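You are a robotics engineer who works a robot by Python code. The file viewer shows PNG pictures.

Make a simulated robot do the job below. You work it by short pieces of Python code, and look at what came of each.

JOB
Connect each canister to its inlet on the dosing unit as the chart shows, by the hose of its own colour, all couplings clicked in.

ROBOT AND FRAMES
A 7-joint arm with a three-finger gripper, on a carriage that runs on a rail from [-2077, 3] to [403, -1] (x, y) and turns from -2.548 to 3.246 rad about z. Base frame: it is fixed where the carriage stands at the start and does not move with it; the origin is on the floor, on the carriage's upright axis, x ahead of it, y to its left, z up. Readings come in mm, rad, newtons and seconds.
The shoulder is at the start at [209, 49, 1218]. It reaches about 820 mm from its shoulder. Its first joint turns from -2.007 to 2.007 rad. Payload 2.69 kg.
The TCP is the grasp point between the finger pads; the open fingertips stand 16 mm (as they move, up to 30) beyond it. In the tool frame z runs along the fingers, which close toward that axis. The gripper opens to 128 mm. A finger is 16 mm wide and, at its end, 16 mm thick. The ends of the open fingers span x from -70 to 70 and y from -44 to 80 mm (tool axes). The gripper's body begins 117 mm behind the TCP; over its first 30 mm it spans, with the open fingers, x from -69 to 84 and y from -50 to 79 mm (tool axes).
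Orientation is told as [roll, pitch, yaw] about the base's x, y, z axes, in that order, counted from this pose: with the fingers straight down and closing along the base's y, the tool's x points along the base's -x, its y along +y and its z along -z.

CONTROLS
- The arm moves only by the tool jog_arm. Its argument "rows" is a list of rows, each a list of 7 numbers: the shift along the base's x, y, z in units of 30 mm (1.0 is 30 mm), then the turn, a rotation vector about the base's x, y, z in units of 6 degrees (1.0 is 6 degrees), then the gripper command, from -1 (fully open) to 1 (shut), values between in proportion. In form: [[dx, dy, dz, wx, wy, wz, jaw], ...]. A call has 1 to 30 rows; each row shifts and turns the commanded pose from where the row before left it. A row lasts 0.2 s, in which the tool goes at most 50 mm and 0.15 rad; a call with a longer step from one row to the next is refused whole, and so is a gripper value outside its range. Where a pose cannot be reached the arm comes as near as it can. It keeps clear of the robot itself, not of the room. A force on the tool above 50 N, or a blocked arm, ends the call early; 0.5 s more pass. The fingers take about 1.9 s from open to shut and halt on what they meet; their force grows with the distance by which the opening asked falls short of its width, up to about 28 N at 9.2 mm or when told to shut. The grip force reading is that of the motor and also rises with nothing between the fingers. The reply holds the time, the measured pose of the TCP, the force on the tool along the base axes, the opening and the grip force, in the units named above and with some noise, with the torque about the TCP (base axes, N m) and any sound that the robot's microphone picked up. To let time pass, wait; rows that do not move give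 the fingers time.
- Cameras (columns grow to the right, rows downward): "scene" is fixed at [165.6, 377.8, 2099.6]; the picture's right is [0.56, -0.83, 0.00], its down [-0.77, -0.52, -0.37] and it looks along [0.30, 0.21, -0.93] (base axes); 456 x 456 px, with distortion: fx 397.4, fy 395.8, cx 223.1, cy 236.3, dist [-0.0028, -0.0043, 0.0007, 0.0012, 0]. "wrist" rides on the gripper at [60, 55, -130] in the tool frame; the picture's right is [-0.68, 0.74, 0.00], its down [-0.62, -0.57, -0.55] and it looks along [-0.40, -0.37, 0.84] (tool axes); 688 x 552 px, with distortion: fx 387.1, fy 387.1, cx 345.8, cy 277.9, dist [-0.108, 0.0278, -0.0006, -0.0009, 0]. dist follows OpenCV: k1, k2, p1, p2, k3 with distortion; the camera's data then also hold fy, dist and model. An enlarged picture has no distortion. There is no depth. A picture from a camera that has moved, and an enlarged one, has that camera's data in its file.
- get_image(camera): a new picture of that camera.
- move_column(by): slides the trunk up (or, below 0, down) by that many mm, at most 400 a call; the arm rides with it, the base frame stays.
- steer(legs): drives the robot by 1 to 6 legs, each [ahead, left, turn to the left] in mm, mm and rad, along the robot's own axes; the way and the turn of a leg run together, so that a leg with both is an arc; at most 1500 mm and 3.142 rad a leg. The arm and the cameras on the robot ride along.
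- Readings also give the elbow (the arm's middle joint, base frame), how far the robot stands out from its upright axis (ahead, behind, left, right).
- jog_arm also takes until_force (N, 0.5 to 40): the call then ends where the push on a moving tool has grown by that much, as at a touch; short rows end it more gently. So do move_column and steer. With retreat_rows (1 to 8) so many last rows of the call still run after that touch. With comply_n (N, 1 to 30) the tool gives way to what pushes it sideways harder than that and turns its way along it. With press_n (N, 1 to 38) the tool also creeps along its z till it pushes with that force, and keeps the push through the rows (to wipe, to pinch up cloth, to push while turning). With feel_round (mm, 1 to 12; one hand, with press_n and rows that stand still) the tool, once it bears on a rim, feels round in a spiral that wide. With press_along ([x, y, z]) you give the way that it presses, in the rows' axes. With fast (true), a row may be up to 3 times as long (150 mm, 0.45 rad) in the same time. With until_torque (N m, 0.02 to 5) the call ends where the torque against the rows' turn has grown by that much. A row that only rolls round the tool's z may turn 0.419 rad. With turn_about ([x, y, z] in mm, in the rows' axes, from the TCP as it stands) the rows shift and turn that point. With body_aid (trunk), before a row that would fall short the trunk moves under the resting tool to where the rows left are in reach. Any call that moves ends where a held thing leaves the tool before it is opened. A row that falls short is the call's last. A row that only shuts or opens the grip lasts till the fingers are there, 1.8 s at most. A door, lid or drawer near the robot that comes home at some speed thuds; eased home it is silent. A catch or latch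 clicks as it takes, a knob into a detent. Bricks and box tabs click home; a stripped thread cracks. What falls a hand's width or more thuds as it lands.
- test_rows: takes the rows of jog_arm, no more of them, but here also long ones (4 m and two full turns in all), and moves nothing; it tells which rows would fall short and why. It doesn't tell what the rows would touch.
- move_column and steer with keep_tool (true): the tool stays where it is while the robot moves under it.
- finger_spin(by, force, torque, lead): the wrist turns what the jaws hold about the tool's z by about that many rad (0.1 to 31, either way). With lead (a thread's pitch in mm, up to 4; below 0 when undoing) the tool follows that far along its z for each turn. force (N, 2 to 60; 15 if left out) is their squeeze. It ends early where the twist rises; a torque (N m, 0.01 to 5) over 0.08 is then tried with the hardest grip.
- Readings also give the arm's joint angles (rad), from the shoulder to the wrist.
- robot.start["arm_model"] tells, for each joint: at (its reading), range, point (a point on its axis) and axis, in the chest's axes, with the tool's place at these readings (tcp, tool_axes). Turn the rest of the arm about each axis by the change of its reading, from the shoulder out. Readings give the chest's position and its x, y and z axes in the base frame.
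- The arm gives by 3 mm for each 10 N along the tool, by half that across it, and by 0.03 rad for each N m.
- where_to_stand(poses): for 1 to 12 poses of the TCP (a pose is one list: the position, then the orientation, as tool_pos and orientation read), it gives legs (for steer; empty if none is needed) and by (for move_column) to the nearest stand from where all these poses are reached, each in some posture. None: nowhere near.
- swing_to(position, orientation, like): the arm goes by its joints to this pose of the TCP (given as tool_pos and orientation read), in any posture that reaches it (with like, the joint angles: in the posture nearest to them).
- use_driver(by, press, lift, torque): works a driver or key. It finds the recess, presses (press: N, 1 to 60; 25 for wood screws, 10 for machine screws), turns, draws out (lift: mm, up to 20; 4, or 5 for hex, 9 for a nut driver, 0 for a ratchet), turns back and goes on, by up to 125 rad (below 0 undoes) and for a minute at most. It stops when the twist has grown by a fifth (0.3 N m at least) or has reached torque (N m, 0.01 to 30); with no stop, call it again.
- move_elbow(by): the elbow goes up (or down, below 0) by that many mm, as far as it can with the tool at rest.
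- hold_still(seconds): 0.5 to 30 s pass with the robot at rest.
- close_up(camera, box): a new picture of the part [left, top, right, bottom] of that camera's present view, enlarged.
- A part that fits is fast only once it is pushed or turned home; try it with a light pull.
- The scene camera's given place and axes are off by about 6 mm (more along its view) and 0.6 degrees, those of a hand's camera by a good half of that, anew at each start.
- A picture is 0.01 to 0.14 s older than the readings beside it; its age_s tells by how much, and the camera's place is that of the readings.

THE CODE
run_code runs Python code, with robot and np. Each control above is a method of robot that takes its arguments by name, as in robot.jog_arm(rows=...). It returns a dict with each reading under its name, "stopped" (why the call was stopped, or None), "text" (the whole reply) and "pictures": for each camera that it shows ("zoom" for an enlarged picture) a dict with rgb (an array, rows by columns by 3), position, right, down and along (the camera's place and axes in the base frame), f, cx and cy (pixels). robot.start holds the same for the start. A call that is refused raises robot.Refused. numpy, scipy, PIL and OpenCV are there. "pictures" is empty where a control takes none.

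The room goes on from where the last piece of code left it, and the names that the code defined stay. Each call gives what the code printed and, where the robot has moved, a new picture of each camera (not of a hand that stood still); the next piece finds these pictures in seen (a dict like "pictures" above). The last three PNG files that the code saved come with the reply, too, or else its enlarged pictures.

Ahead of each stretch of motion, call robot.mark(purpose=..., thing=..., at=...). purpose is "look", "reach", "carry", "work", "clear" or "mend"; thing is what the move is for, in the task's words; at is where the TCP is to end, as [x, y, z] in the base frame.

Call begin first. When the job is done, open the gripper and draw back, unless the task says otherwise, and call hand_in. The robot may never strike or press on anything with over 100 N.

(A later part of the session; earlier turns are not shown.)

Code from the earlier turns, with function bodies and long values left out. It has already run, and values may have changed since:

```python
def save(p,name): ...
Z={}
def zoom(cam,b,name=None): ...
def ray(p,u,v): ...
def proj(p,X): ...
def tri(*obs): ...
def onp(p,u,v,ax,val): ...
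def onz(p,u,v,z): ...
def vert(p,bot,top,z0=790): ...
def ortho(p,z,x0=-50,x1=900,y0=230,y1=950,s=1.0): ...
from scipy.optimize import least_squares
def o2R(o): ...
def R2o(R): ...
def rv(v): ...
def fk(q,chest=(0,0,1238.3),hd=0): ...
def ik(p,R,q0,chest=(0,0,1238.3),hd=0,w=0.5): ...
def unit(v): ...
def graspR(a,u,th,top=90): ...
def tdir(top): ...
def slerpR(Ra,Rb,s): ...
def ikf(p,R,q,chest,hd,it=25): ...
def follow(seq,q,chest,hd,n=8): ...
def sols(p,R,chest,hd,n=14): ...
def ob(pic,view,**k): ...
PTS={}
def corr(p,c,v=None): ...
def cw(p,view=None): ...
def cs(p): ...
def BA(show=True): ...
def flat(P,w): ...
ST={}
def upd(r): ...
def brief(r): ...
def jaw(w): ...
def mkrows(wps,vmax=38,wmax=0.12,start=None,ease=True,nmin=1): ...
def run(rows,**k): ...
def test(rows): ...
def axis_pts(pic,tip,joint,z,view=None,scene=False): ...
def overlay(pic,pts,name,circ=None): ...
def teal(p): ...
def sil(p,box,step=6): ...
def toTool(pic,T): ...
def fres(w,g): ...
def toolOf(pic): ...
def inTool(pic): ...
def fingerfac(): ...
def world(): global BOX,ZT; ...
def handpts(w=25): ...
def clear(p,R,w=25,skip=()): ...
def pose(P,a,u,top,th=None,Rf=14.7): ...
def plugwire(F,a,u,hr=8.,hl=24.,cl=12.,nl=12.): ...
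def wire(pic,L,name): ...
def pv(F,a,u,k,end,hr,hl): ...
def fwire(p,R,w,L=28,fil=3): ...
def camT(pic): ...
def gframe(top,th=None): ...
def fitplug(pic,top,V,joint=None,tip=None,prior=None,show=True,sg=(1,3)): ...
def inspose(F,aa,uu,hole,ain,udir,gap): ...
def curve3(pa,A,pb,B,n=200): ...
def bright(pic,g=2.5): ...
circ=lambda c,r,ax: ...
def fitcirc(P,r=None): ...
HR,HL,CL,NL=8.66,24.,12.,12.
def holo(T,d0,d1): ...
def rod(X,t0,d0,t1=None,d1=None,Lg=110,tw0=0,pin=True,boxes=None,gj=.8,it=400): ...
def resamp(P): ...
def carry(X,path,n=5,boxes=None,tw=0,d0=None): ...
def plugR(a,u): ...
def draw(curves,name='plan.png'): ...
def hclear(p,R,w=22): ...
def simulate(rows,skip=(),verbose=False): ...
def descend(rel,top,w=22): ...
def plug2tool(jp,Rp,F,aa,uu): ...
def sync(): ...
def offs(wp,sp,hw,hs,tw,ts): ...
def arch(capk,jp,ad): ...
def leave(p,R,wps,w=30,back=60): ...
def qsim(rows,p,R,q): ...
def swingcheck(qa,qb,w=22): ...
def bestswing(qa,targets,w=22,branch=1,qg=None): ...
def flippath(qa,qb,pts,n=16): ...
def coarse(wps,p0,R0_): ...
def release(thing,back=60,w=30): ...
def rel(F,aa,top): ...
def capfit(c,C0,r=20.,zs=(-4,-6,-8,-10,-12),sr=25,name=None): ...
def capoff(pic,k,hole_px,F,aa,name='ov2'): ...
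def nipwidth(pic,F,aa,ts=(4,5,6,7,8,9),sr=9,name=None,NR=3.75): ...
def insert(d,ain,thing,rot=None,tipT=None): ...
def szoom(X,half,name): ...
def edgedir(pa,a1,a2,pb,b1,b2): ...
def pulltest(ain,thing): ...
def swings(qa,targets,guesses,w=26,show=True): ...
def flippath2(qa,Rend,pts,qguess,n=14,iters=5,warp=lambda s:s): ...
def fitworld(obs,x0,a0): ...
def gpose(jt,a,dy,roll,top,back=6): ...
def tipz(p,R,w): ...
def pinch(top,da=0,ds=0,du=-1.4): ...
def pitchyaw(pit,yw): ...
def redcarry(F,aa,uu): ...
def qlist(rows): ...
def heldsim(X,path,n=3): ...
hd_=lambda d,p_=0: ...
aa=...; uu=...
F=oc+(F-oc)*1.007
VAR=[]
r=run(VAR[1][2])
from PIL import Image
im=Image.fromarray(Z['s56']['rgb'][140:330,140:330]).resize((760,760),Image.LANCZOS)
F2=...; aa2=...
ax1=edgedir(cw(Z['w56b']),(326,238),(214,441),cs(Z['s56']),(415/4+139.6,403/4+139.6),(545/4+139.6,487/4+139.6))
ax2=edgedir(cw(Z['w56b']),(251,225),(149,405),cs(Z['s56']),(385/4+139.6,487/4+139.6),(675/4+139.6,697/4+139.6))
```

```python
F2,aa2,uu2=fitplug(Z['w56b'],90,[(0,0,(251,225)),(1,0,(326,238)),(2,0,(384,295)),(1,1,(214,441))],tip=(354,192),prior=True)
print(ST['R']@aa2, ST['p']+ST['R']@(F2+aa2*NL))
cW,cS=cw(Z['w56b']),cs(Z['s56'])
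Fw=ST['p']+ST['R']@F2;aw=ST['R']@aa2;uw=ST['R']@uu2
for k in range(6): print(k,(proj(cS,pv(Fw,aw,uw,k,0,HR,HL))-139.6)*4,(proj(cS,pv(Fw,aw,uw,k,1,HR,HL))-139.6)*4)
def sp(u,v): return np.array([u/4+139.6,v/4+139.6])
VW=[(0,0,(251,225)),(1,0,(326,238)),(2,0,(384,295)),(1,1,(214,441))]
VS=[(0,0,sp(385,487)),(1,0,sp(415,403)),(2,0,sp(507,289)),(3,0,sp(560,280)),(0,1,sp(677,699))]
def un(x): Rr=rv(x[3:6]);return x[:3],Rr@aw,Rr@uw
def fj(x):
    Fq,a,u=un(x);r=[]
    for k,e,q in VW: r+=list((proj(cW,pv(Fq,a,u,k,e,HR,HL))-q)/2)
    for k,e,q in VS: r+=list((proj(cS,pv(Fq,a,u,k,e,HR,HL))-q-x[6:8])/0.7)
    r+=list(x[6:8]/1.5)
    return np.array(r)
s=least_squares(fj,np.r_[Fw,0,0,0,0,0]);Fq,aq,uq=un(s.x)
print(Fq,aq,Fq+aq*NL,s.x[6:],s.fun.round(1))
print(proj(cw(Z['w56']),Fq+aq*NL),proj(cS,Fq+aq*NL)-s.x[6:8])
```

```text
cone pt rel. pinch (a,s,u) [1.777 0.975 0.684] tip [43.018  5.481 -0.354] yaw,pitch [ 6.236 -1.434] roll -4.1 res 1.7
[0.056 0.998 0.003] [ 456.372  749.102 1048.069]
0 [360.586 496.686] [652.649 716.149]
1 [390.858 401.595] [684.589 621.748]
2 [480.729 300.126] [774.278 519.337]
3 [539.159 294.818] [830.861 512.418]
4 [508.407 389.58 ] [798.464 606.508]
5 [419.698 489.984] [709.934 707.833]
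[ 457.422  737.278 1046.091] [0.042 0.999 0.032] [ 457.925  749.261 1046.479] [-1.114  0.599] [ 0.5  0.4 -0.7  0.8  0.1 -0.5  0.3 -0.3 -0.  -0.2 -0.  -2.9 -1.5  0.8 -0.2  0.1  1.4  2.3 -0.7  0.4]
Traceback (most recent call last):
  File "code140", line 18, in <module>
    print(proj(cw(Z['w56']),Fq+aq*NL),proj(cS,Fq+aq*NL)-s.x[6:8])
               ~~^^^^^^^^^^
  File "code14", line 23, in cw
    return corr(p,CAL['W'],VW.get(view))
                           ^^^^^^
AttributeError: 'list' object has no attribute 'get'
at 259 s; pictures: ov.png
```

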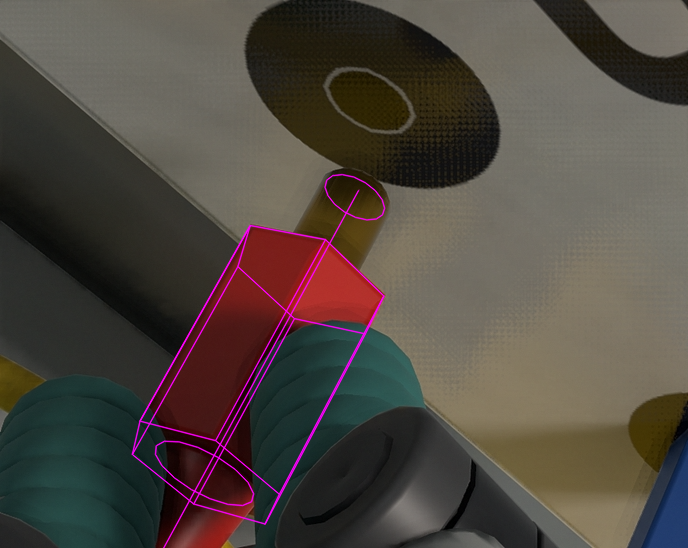

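```python
VW={}
sync()
tipT=ST['R'].T@(Fq+aq*NL-ST['p'])
ax=unit(np.array([0.046,0.999,0.022]))
d=np.array([-2.6,10.0,-1.5])
r=insert(d,[0,1,0],"push red hose coupling into inlet B",rot=np.cross(ax,[0,1,0])*0.8,tipT=tipT)
zoom('wrist',[305,130,425,250],'w57'); szoom(PTS['B']+[0,-15,0],20,'s57')
for n in ['w57','s57']: save(bright(Z[n]),n+'.png')
```

```text
t 263.6 p [448.5, 708.5, 1068.5] o [0.784, -0.092, -0.124] F [0.6, 0.1, 0.9] T [0.0, 0.02, 0.04] w 11.9 ff 27.4 q [1.33, -1.73, 0.91, 1.34, 2.13, -0.49, -0.07] cz 1234.5 STOP stopped in row 9: the force on the tool changed by as much as was asked; the commanded pose now lies on the row's line, as far along as the tool got ["joints allow a turn about the tool's z of: [3.665, -4.189]", "stopped in row 9: the force on the tool changed by as much as was asked; the commanded pose now lies on the row's line, as far along as the tool got"]
depth 4.5
t 265.6 p [449.4, 715.0, 1069.7] o [0.774, -0.095, -0.123] F [-1.0, -12.0, -0.6] T [-0.26, 0.03, 0.01] w 11.9 ff 28.2 q [1.26, -1.66, 0.9, 1.34, 2.16, -0.49, -0.11] cz 1233.3 STOP None ["joints allow a turn about the tool's z of: [3.665, -4.189]", 'heard: snap']
depth 10.9
at 266 s; pictures: scene, wrist, w57.png, s57.png
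```

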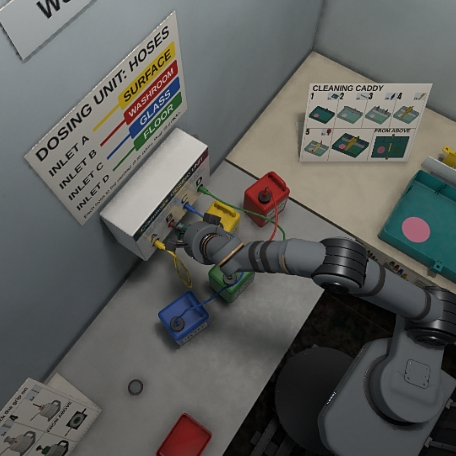

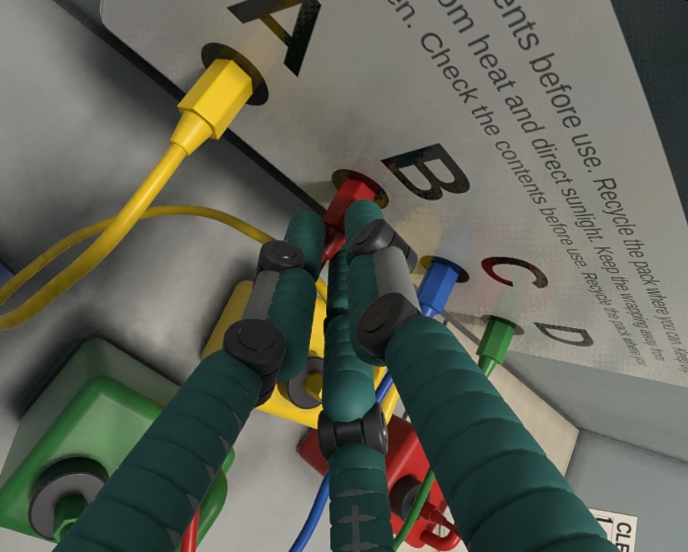

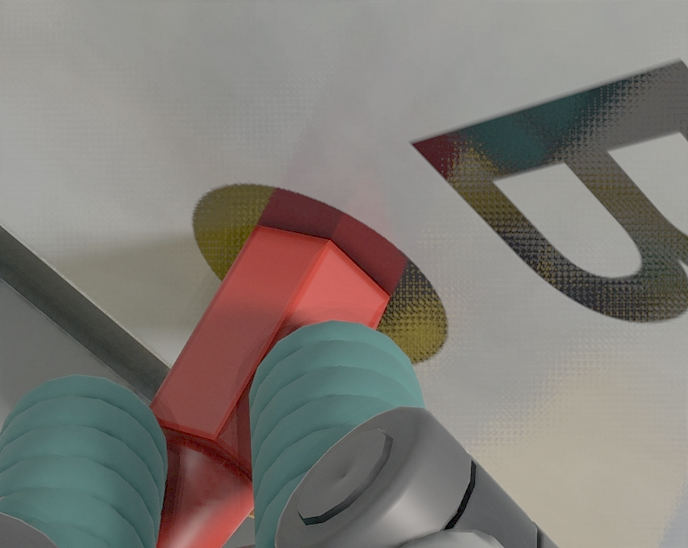

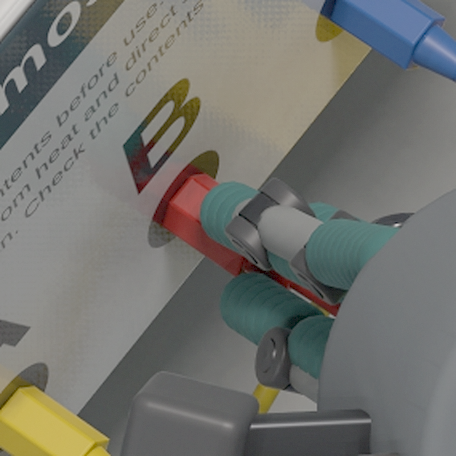

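```python
f=pulltest([0,1,0],"light pull on the inlet B coupling")
print('pull',f)
zoom('wrist',[305,130,425,250],'w58'); save(bright(Z['w58']),'w58.png')
sync(); p,R=ST['p'].copy(),ST['R'].copy()
print(p,R)
```

```text
t 267.9 p [449.5, 714.8, 1069.3] o [0.785, -0.094, -0.124] F [0.1, 0.0, 0.2] T [-0.01, 0.02, 0.02] w 11.9 ff 28.0 q [1.29, -1.69, 0.91, 1.34, 2.14, -0.49, -0.08] cz 1232.8 STOP None ['mean force: [0.04, 0.5, 0.23]', "joints allow a turn about the tool's z of: [3.665, -4.189]"]
t 268.9 p [449.1, 713.5, 1069.2] o [0.789, -0.093, -0.124] F [0.9, 4.5, -0.2] T [0.07, 0.03, 0.03] w 11.9 ff 27.5 q [1.31, -1.7, 0.91, 1.33, 2.12, -0.48, -0.07] cz 1233.6 STOP None ['mean force: [0.15, 4.7, 0.0]', "joints allow a turn about the tool's z of: [3.665, -4.189]"]
pull 4.7
[ 450.042  713.936 1068.89 ] [[-0.988  0.022  0.152]
 [ 0.123  0.707  0.696]
 [-0.092  0.707 -0.702]]
at 270 s; pictures: scene, wrist, w58.png
```

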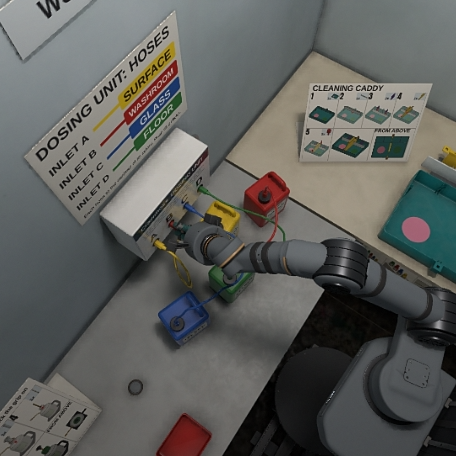

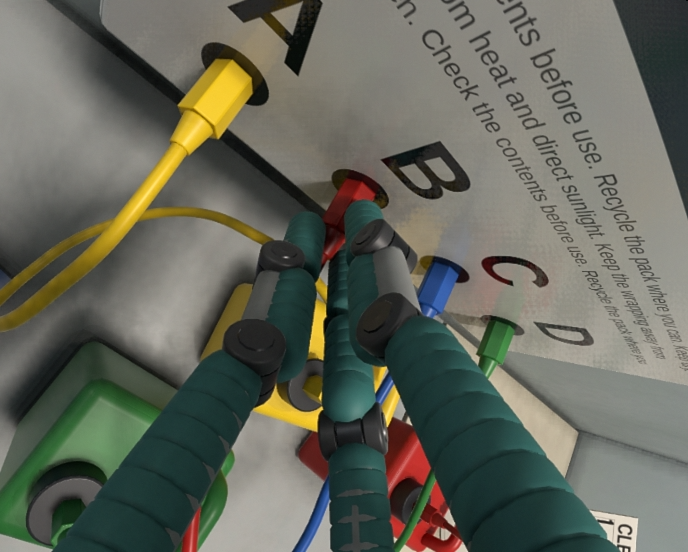

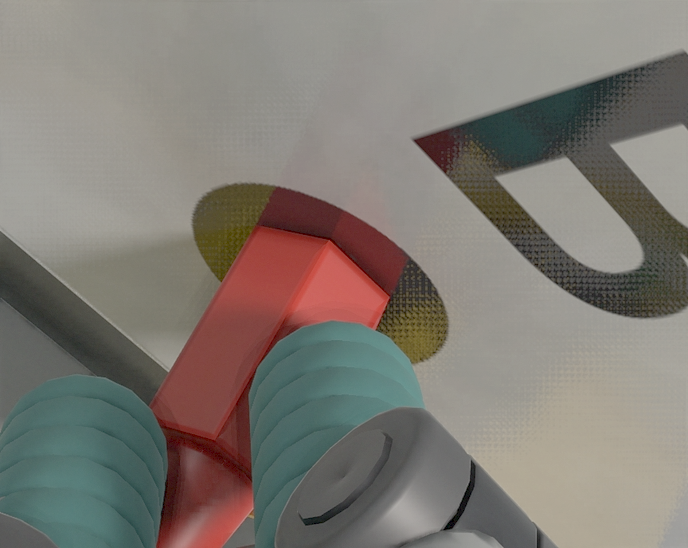

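```python
pr=p-60*R[:,2]
p2=np.array([436,630,1170.]);p3=np.array([430,585,1215.])
wps=[(pr,R,jaw(30)),(p2,R,jaw(70)),(p3,R,-1)]
rowsOut=[[0,0,0,0,0,0,jaw(30)]]+mkrows(wps,vmax=26,start=(p,R,jaw(30)))
test(rowsOut)
print(np.array(rowsOut).round(2))
try:
    s=simulate(rowsOut); print(s if s is None else type(s))
except Exception as e: print('sim',e)
```

```text
11 rows: every row is in reach
[[ 0.    0.    0.    0.    0.    0.    0.53]
 [-0.05 -0.21  0.18  0.    0.    0.    0.53]
 [-0.1  -0.43  0.41  0.    0.    0.    0.53]
 [-0.11 -0.54  0.57  0.    0.    0.    0.53]
 [-0.07 -0.5   0.61  0.    0.    0.    0.41]
 [-0.05 -0.45  0.66  0.    0.    0.    0.2 ]
 [-0.05 -0.45  0.66  0.    0.    0.   -0.  ]
 [-0.06 -0.51  0.61  0.    0.    0.   -0.29]
 [-0.07 -0.55  0.57  0.    0.    0.   -0.63]
 [-0.06 -0.44  0.41  0.    0.    0.   -0.88]
 [-0.03 -0.21  0.18  0.    0.    0.   -1.  ]]
worst clearance ('unit', 17, 0) end q [1.22, -1.81, 0.27, 1.84, 2.36, -0.72, -0.08] ik err 0.0 hose [29, 31, 36, 44, 58, 75, 94, 113, 126, 129, 131]
None
at 272 s; pictures: scene, wrist
```

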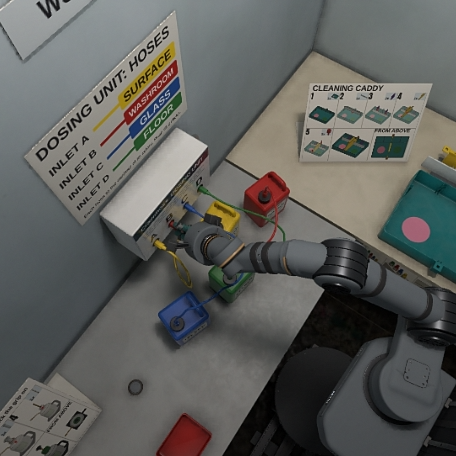

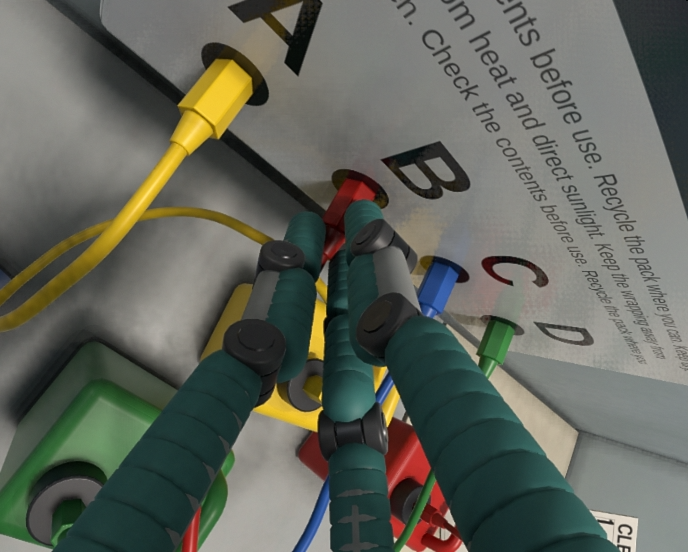

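```python
robot.mark(purpose="clear",thing="inlet B coupling",at=[float(x) for x in p3])
r=run(rowsOut)
sync()
szoom(np.array([490,740,1046.]),50,'f_in')
zoom('scene',[140,150,310,350],'f_all')
for n in ['f_in','f_all']: save(bright(Z[n]),n+'.png')
```

```text
t 275.7 p [429.6, 582.6, 1214.0] o [0.791, -0.09, -0.123] F [0.4, -0.7, -0.1] T [0.04, 0.03, 0.04] w 128.0 ff 0.1 q [1.42, -1.98, 0.36, 1.71, 2.41, -0.72, -0.16] cz 1237.2 STOP None ["joints allow a turn about the tool's z of: [2.443, -2.967]"]
at 276 s; pictures: scene, wrist, f_in.png, f_all.png
```

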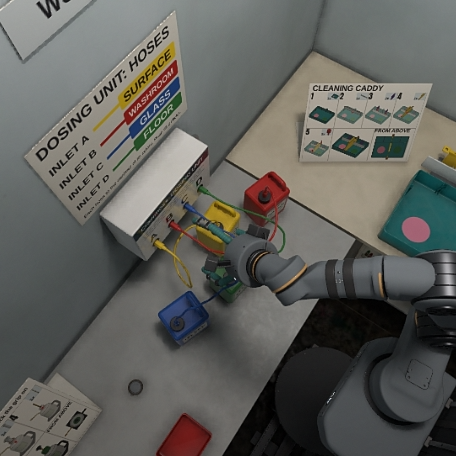

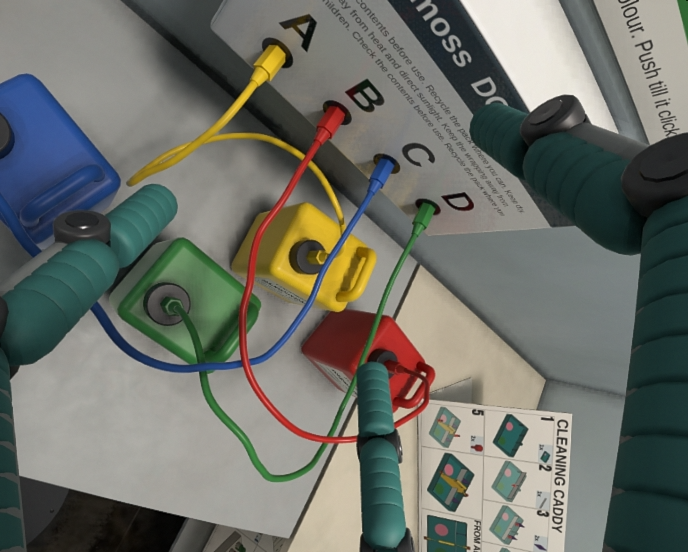

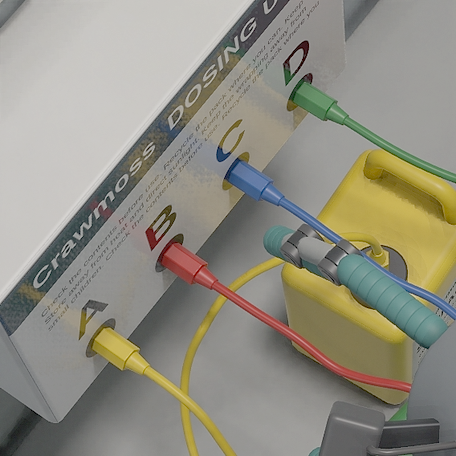

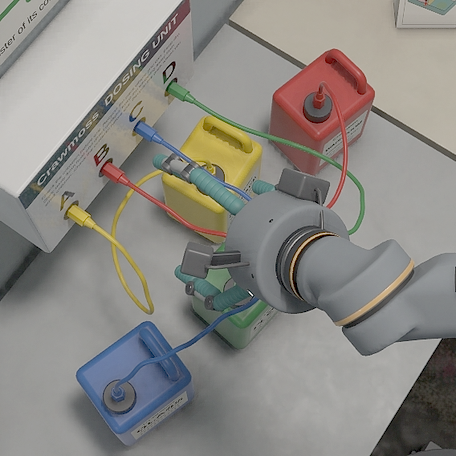

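```python
szoom(np.array([245,592,936.]),16,'f_b'); szoom(np.array([739,608,936.]),16,'f_r')
zoom('wrist',[125,270,215,342],'f_g'); zoom('wrist',[270,222,360,294],'f_y')
def im(n): return Image.fromarray(np.asarray(bright(Z[n]) if isinstance(bright(Z[n]),np.ndarray) else bright(Z[n])['rgb']).astype(np.uint8)).resize((456,456))
M=Image.new('RGB',(912,912))
for i,n in enumerate(['f_b','f_r','f_g','f_y']): M.paste(im(n),((i%2)*456,(i//2)*456))
M.save('caps.png')
now=robot.get_image(camera='scene')['pictures']['scene']['rgb'];st=robot.start['pictures']['scene']['rgb']
Image.fromarray(np.hstack([st,now])).resize((1824,912),Image.LANCZOS).save('cmp.png')
```

```text
at 276 s; pictures: f_y.png, caps.png, cmp.png
```

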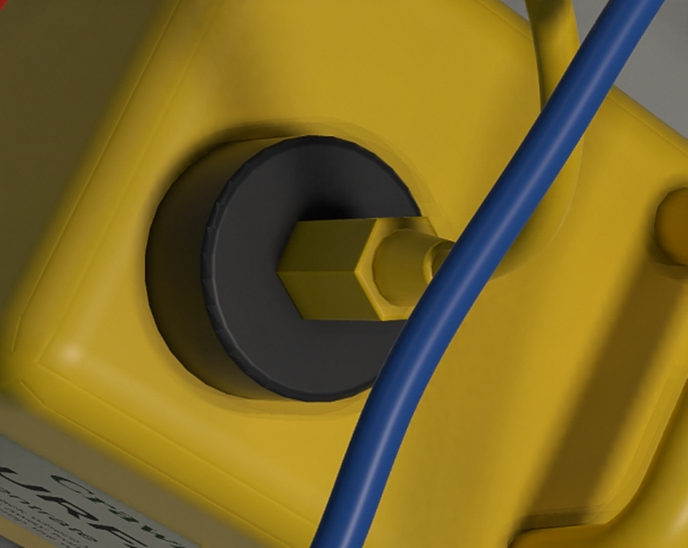

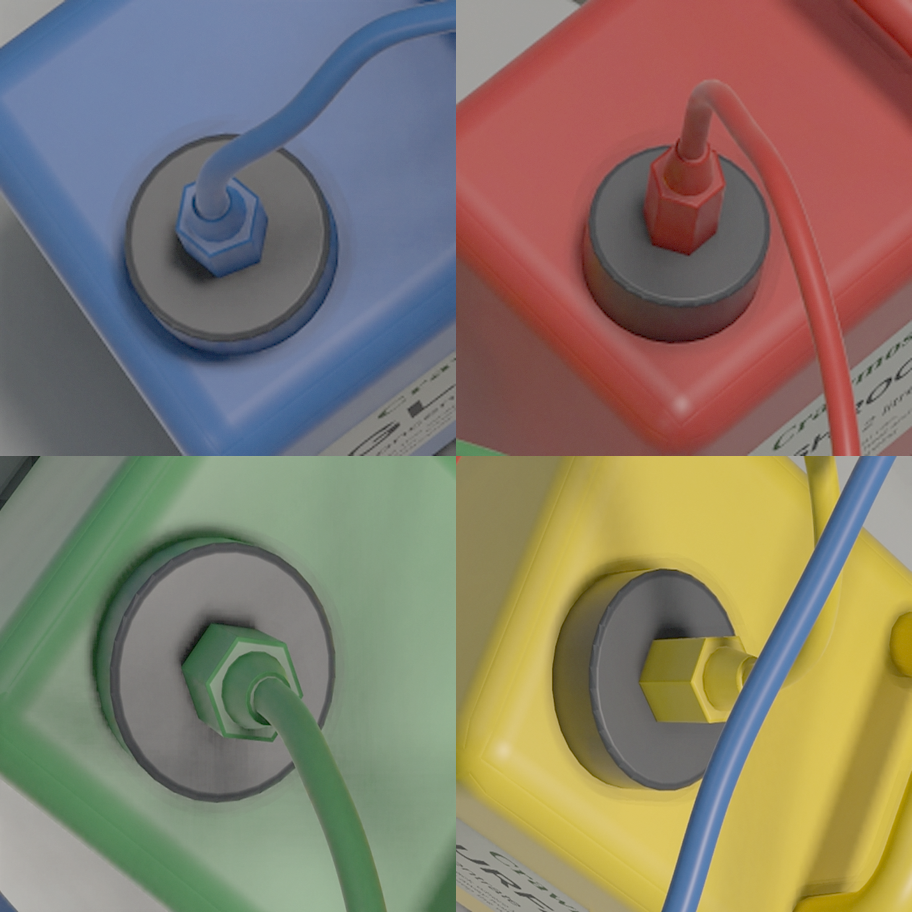

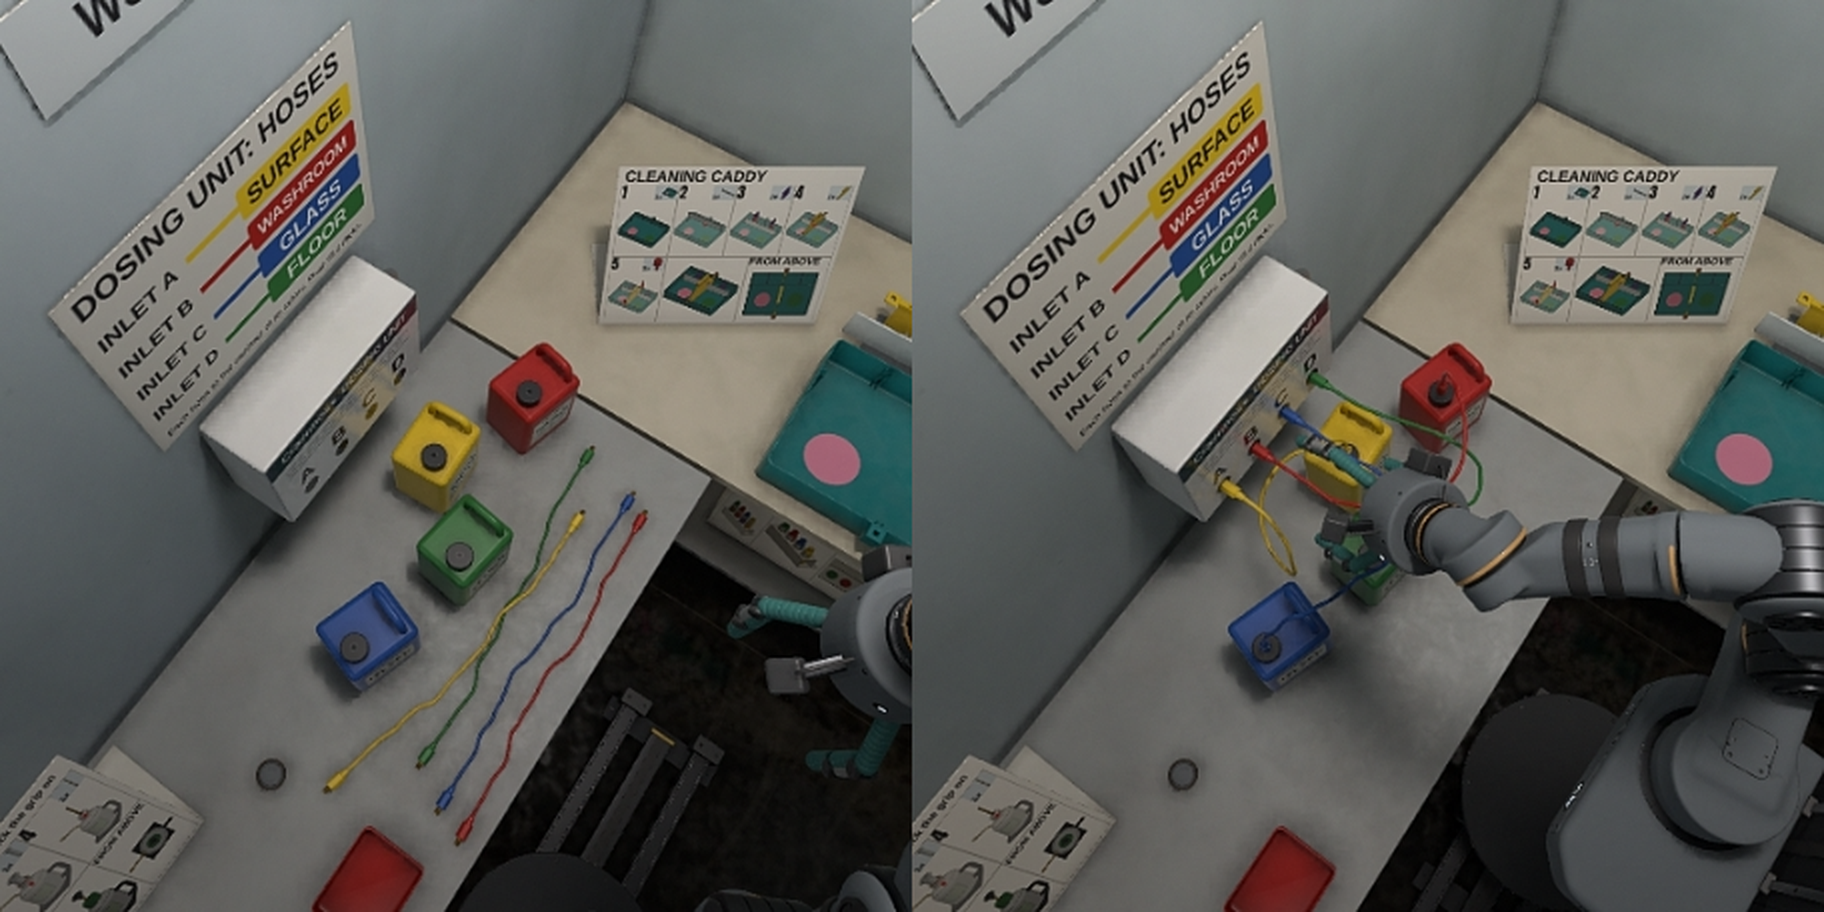

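Request:
hand_in()

```text
Handed in.
```

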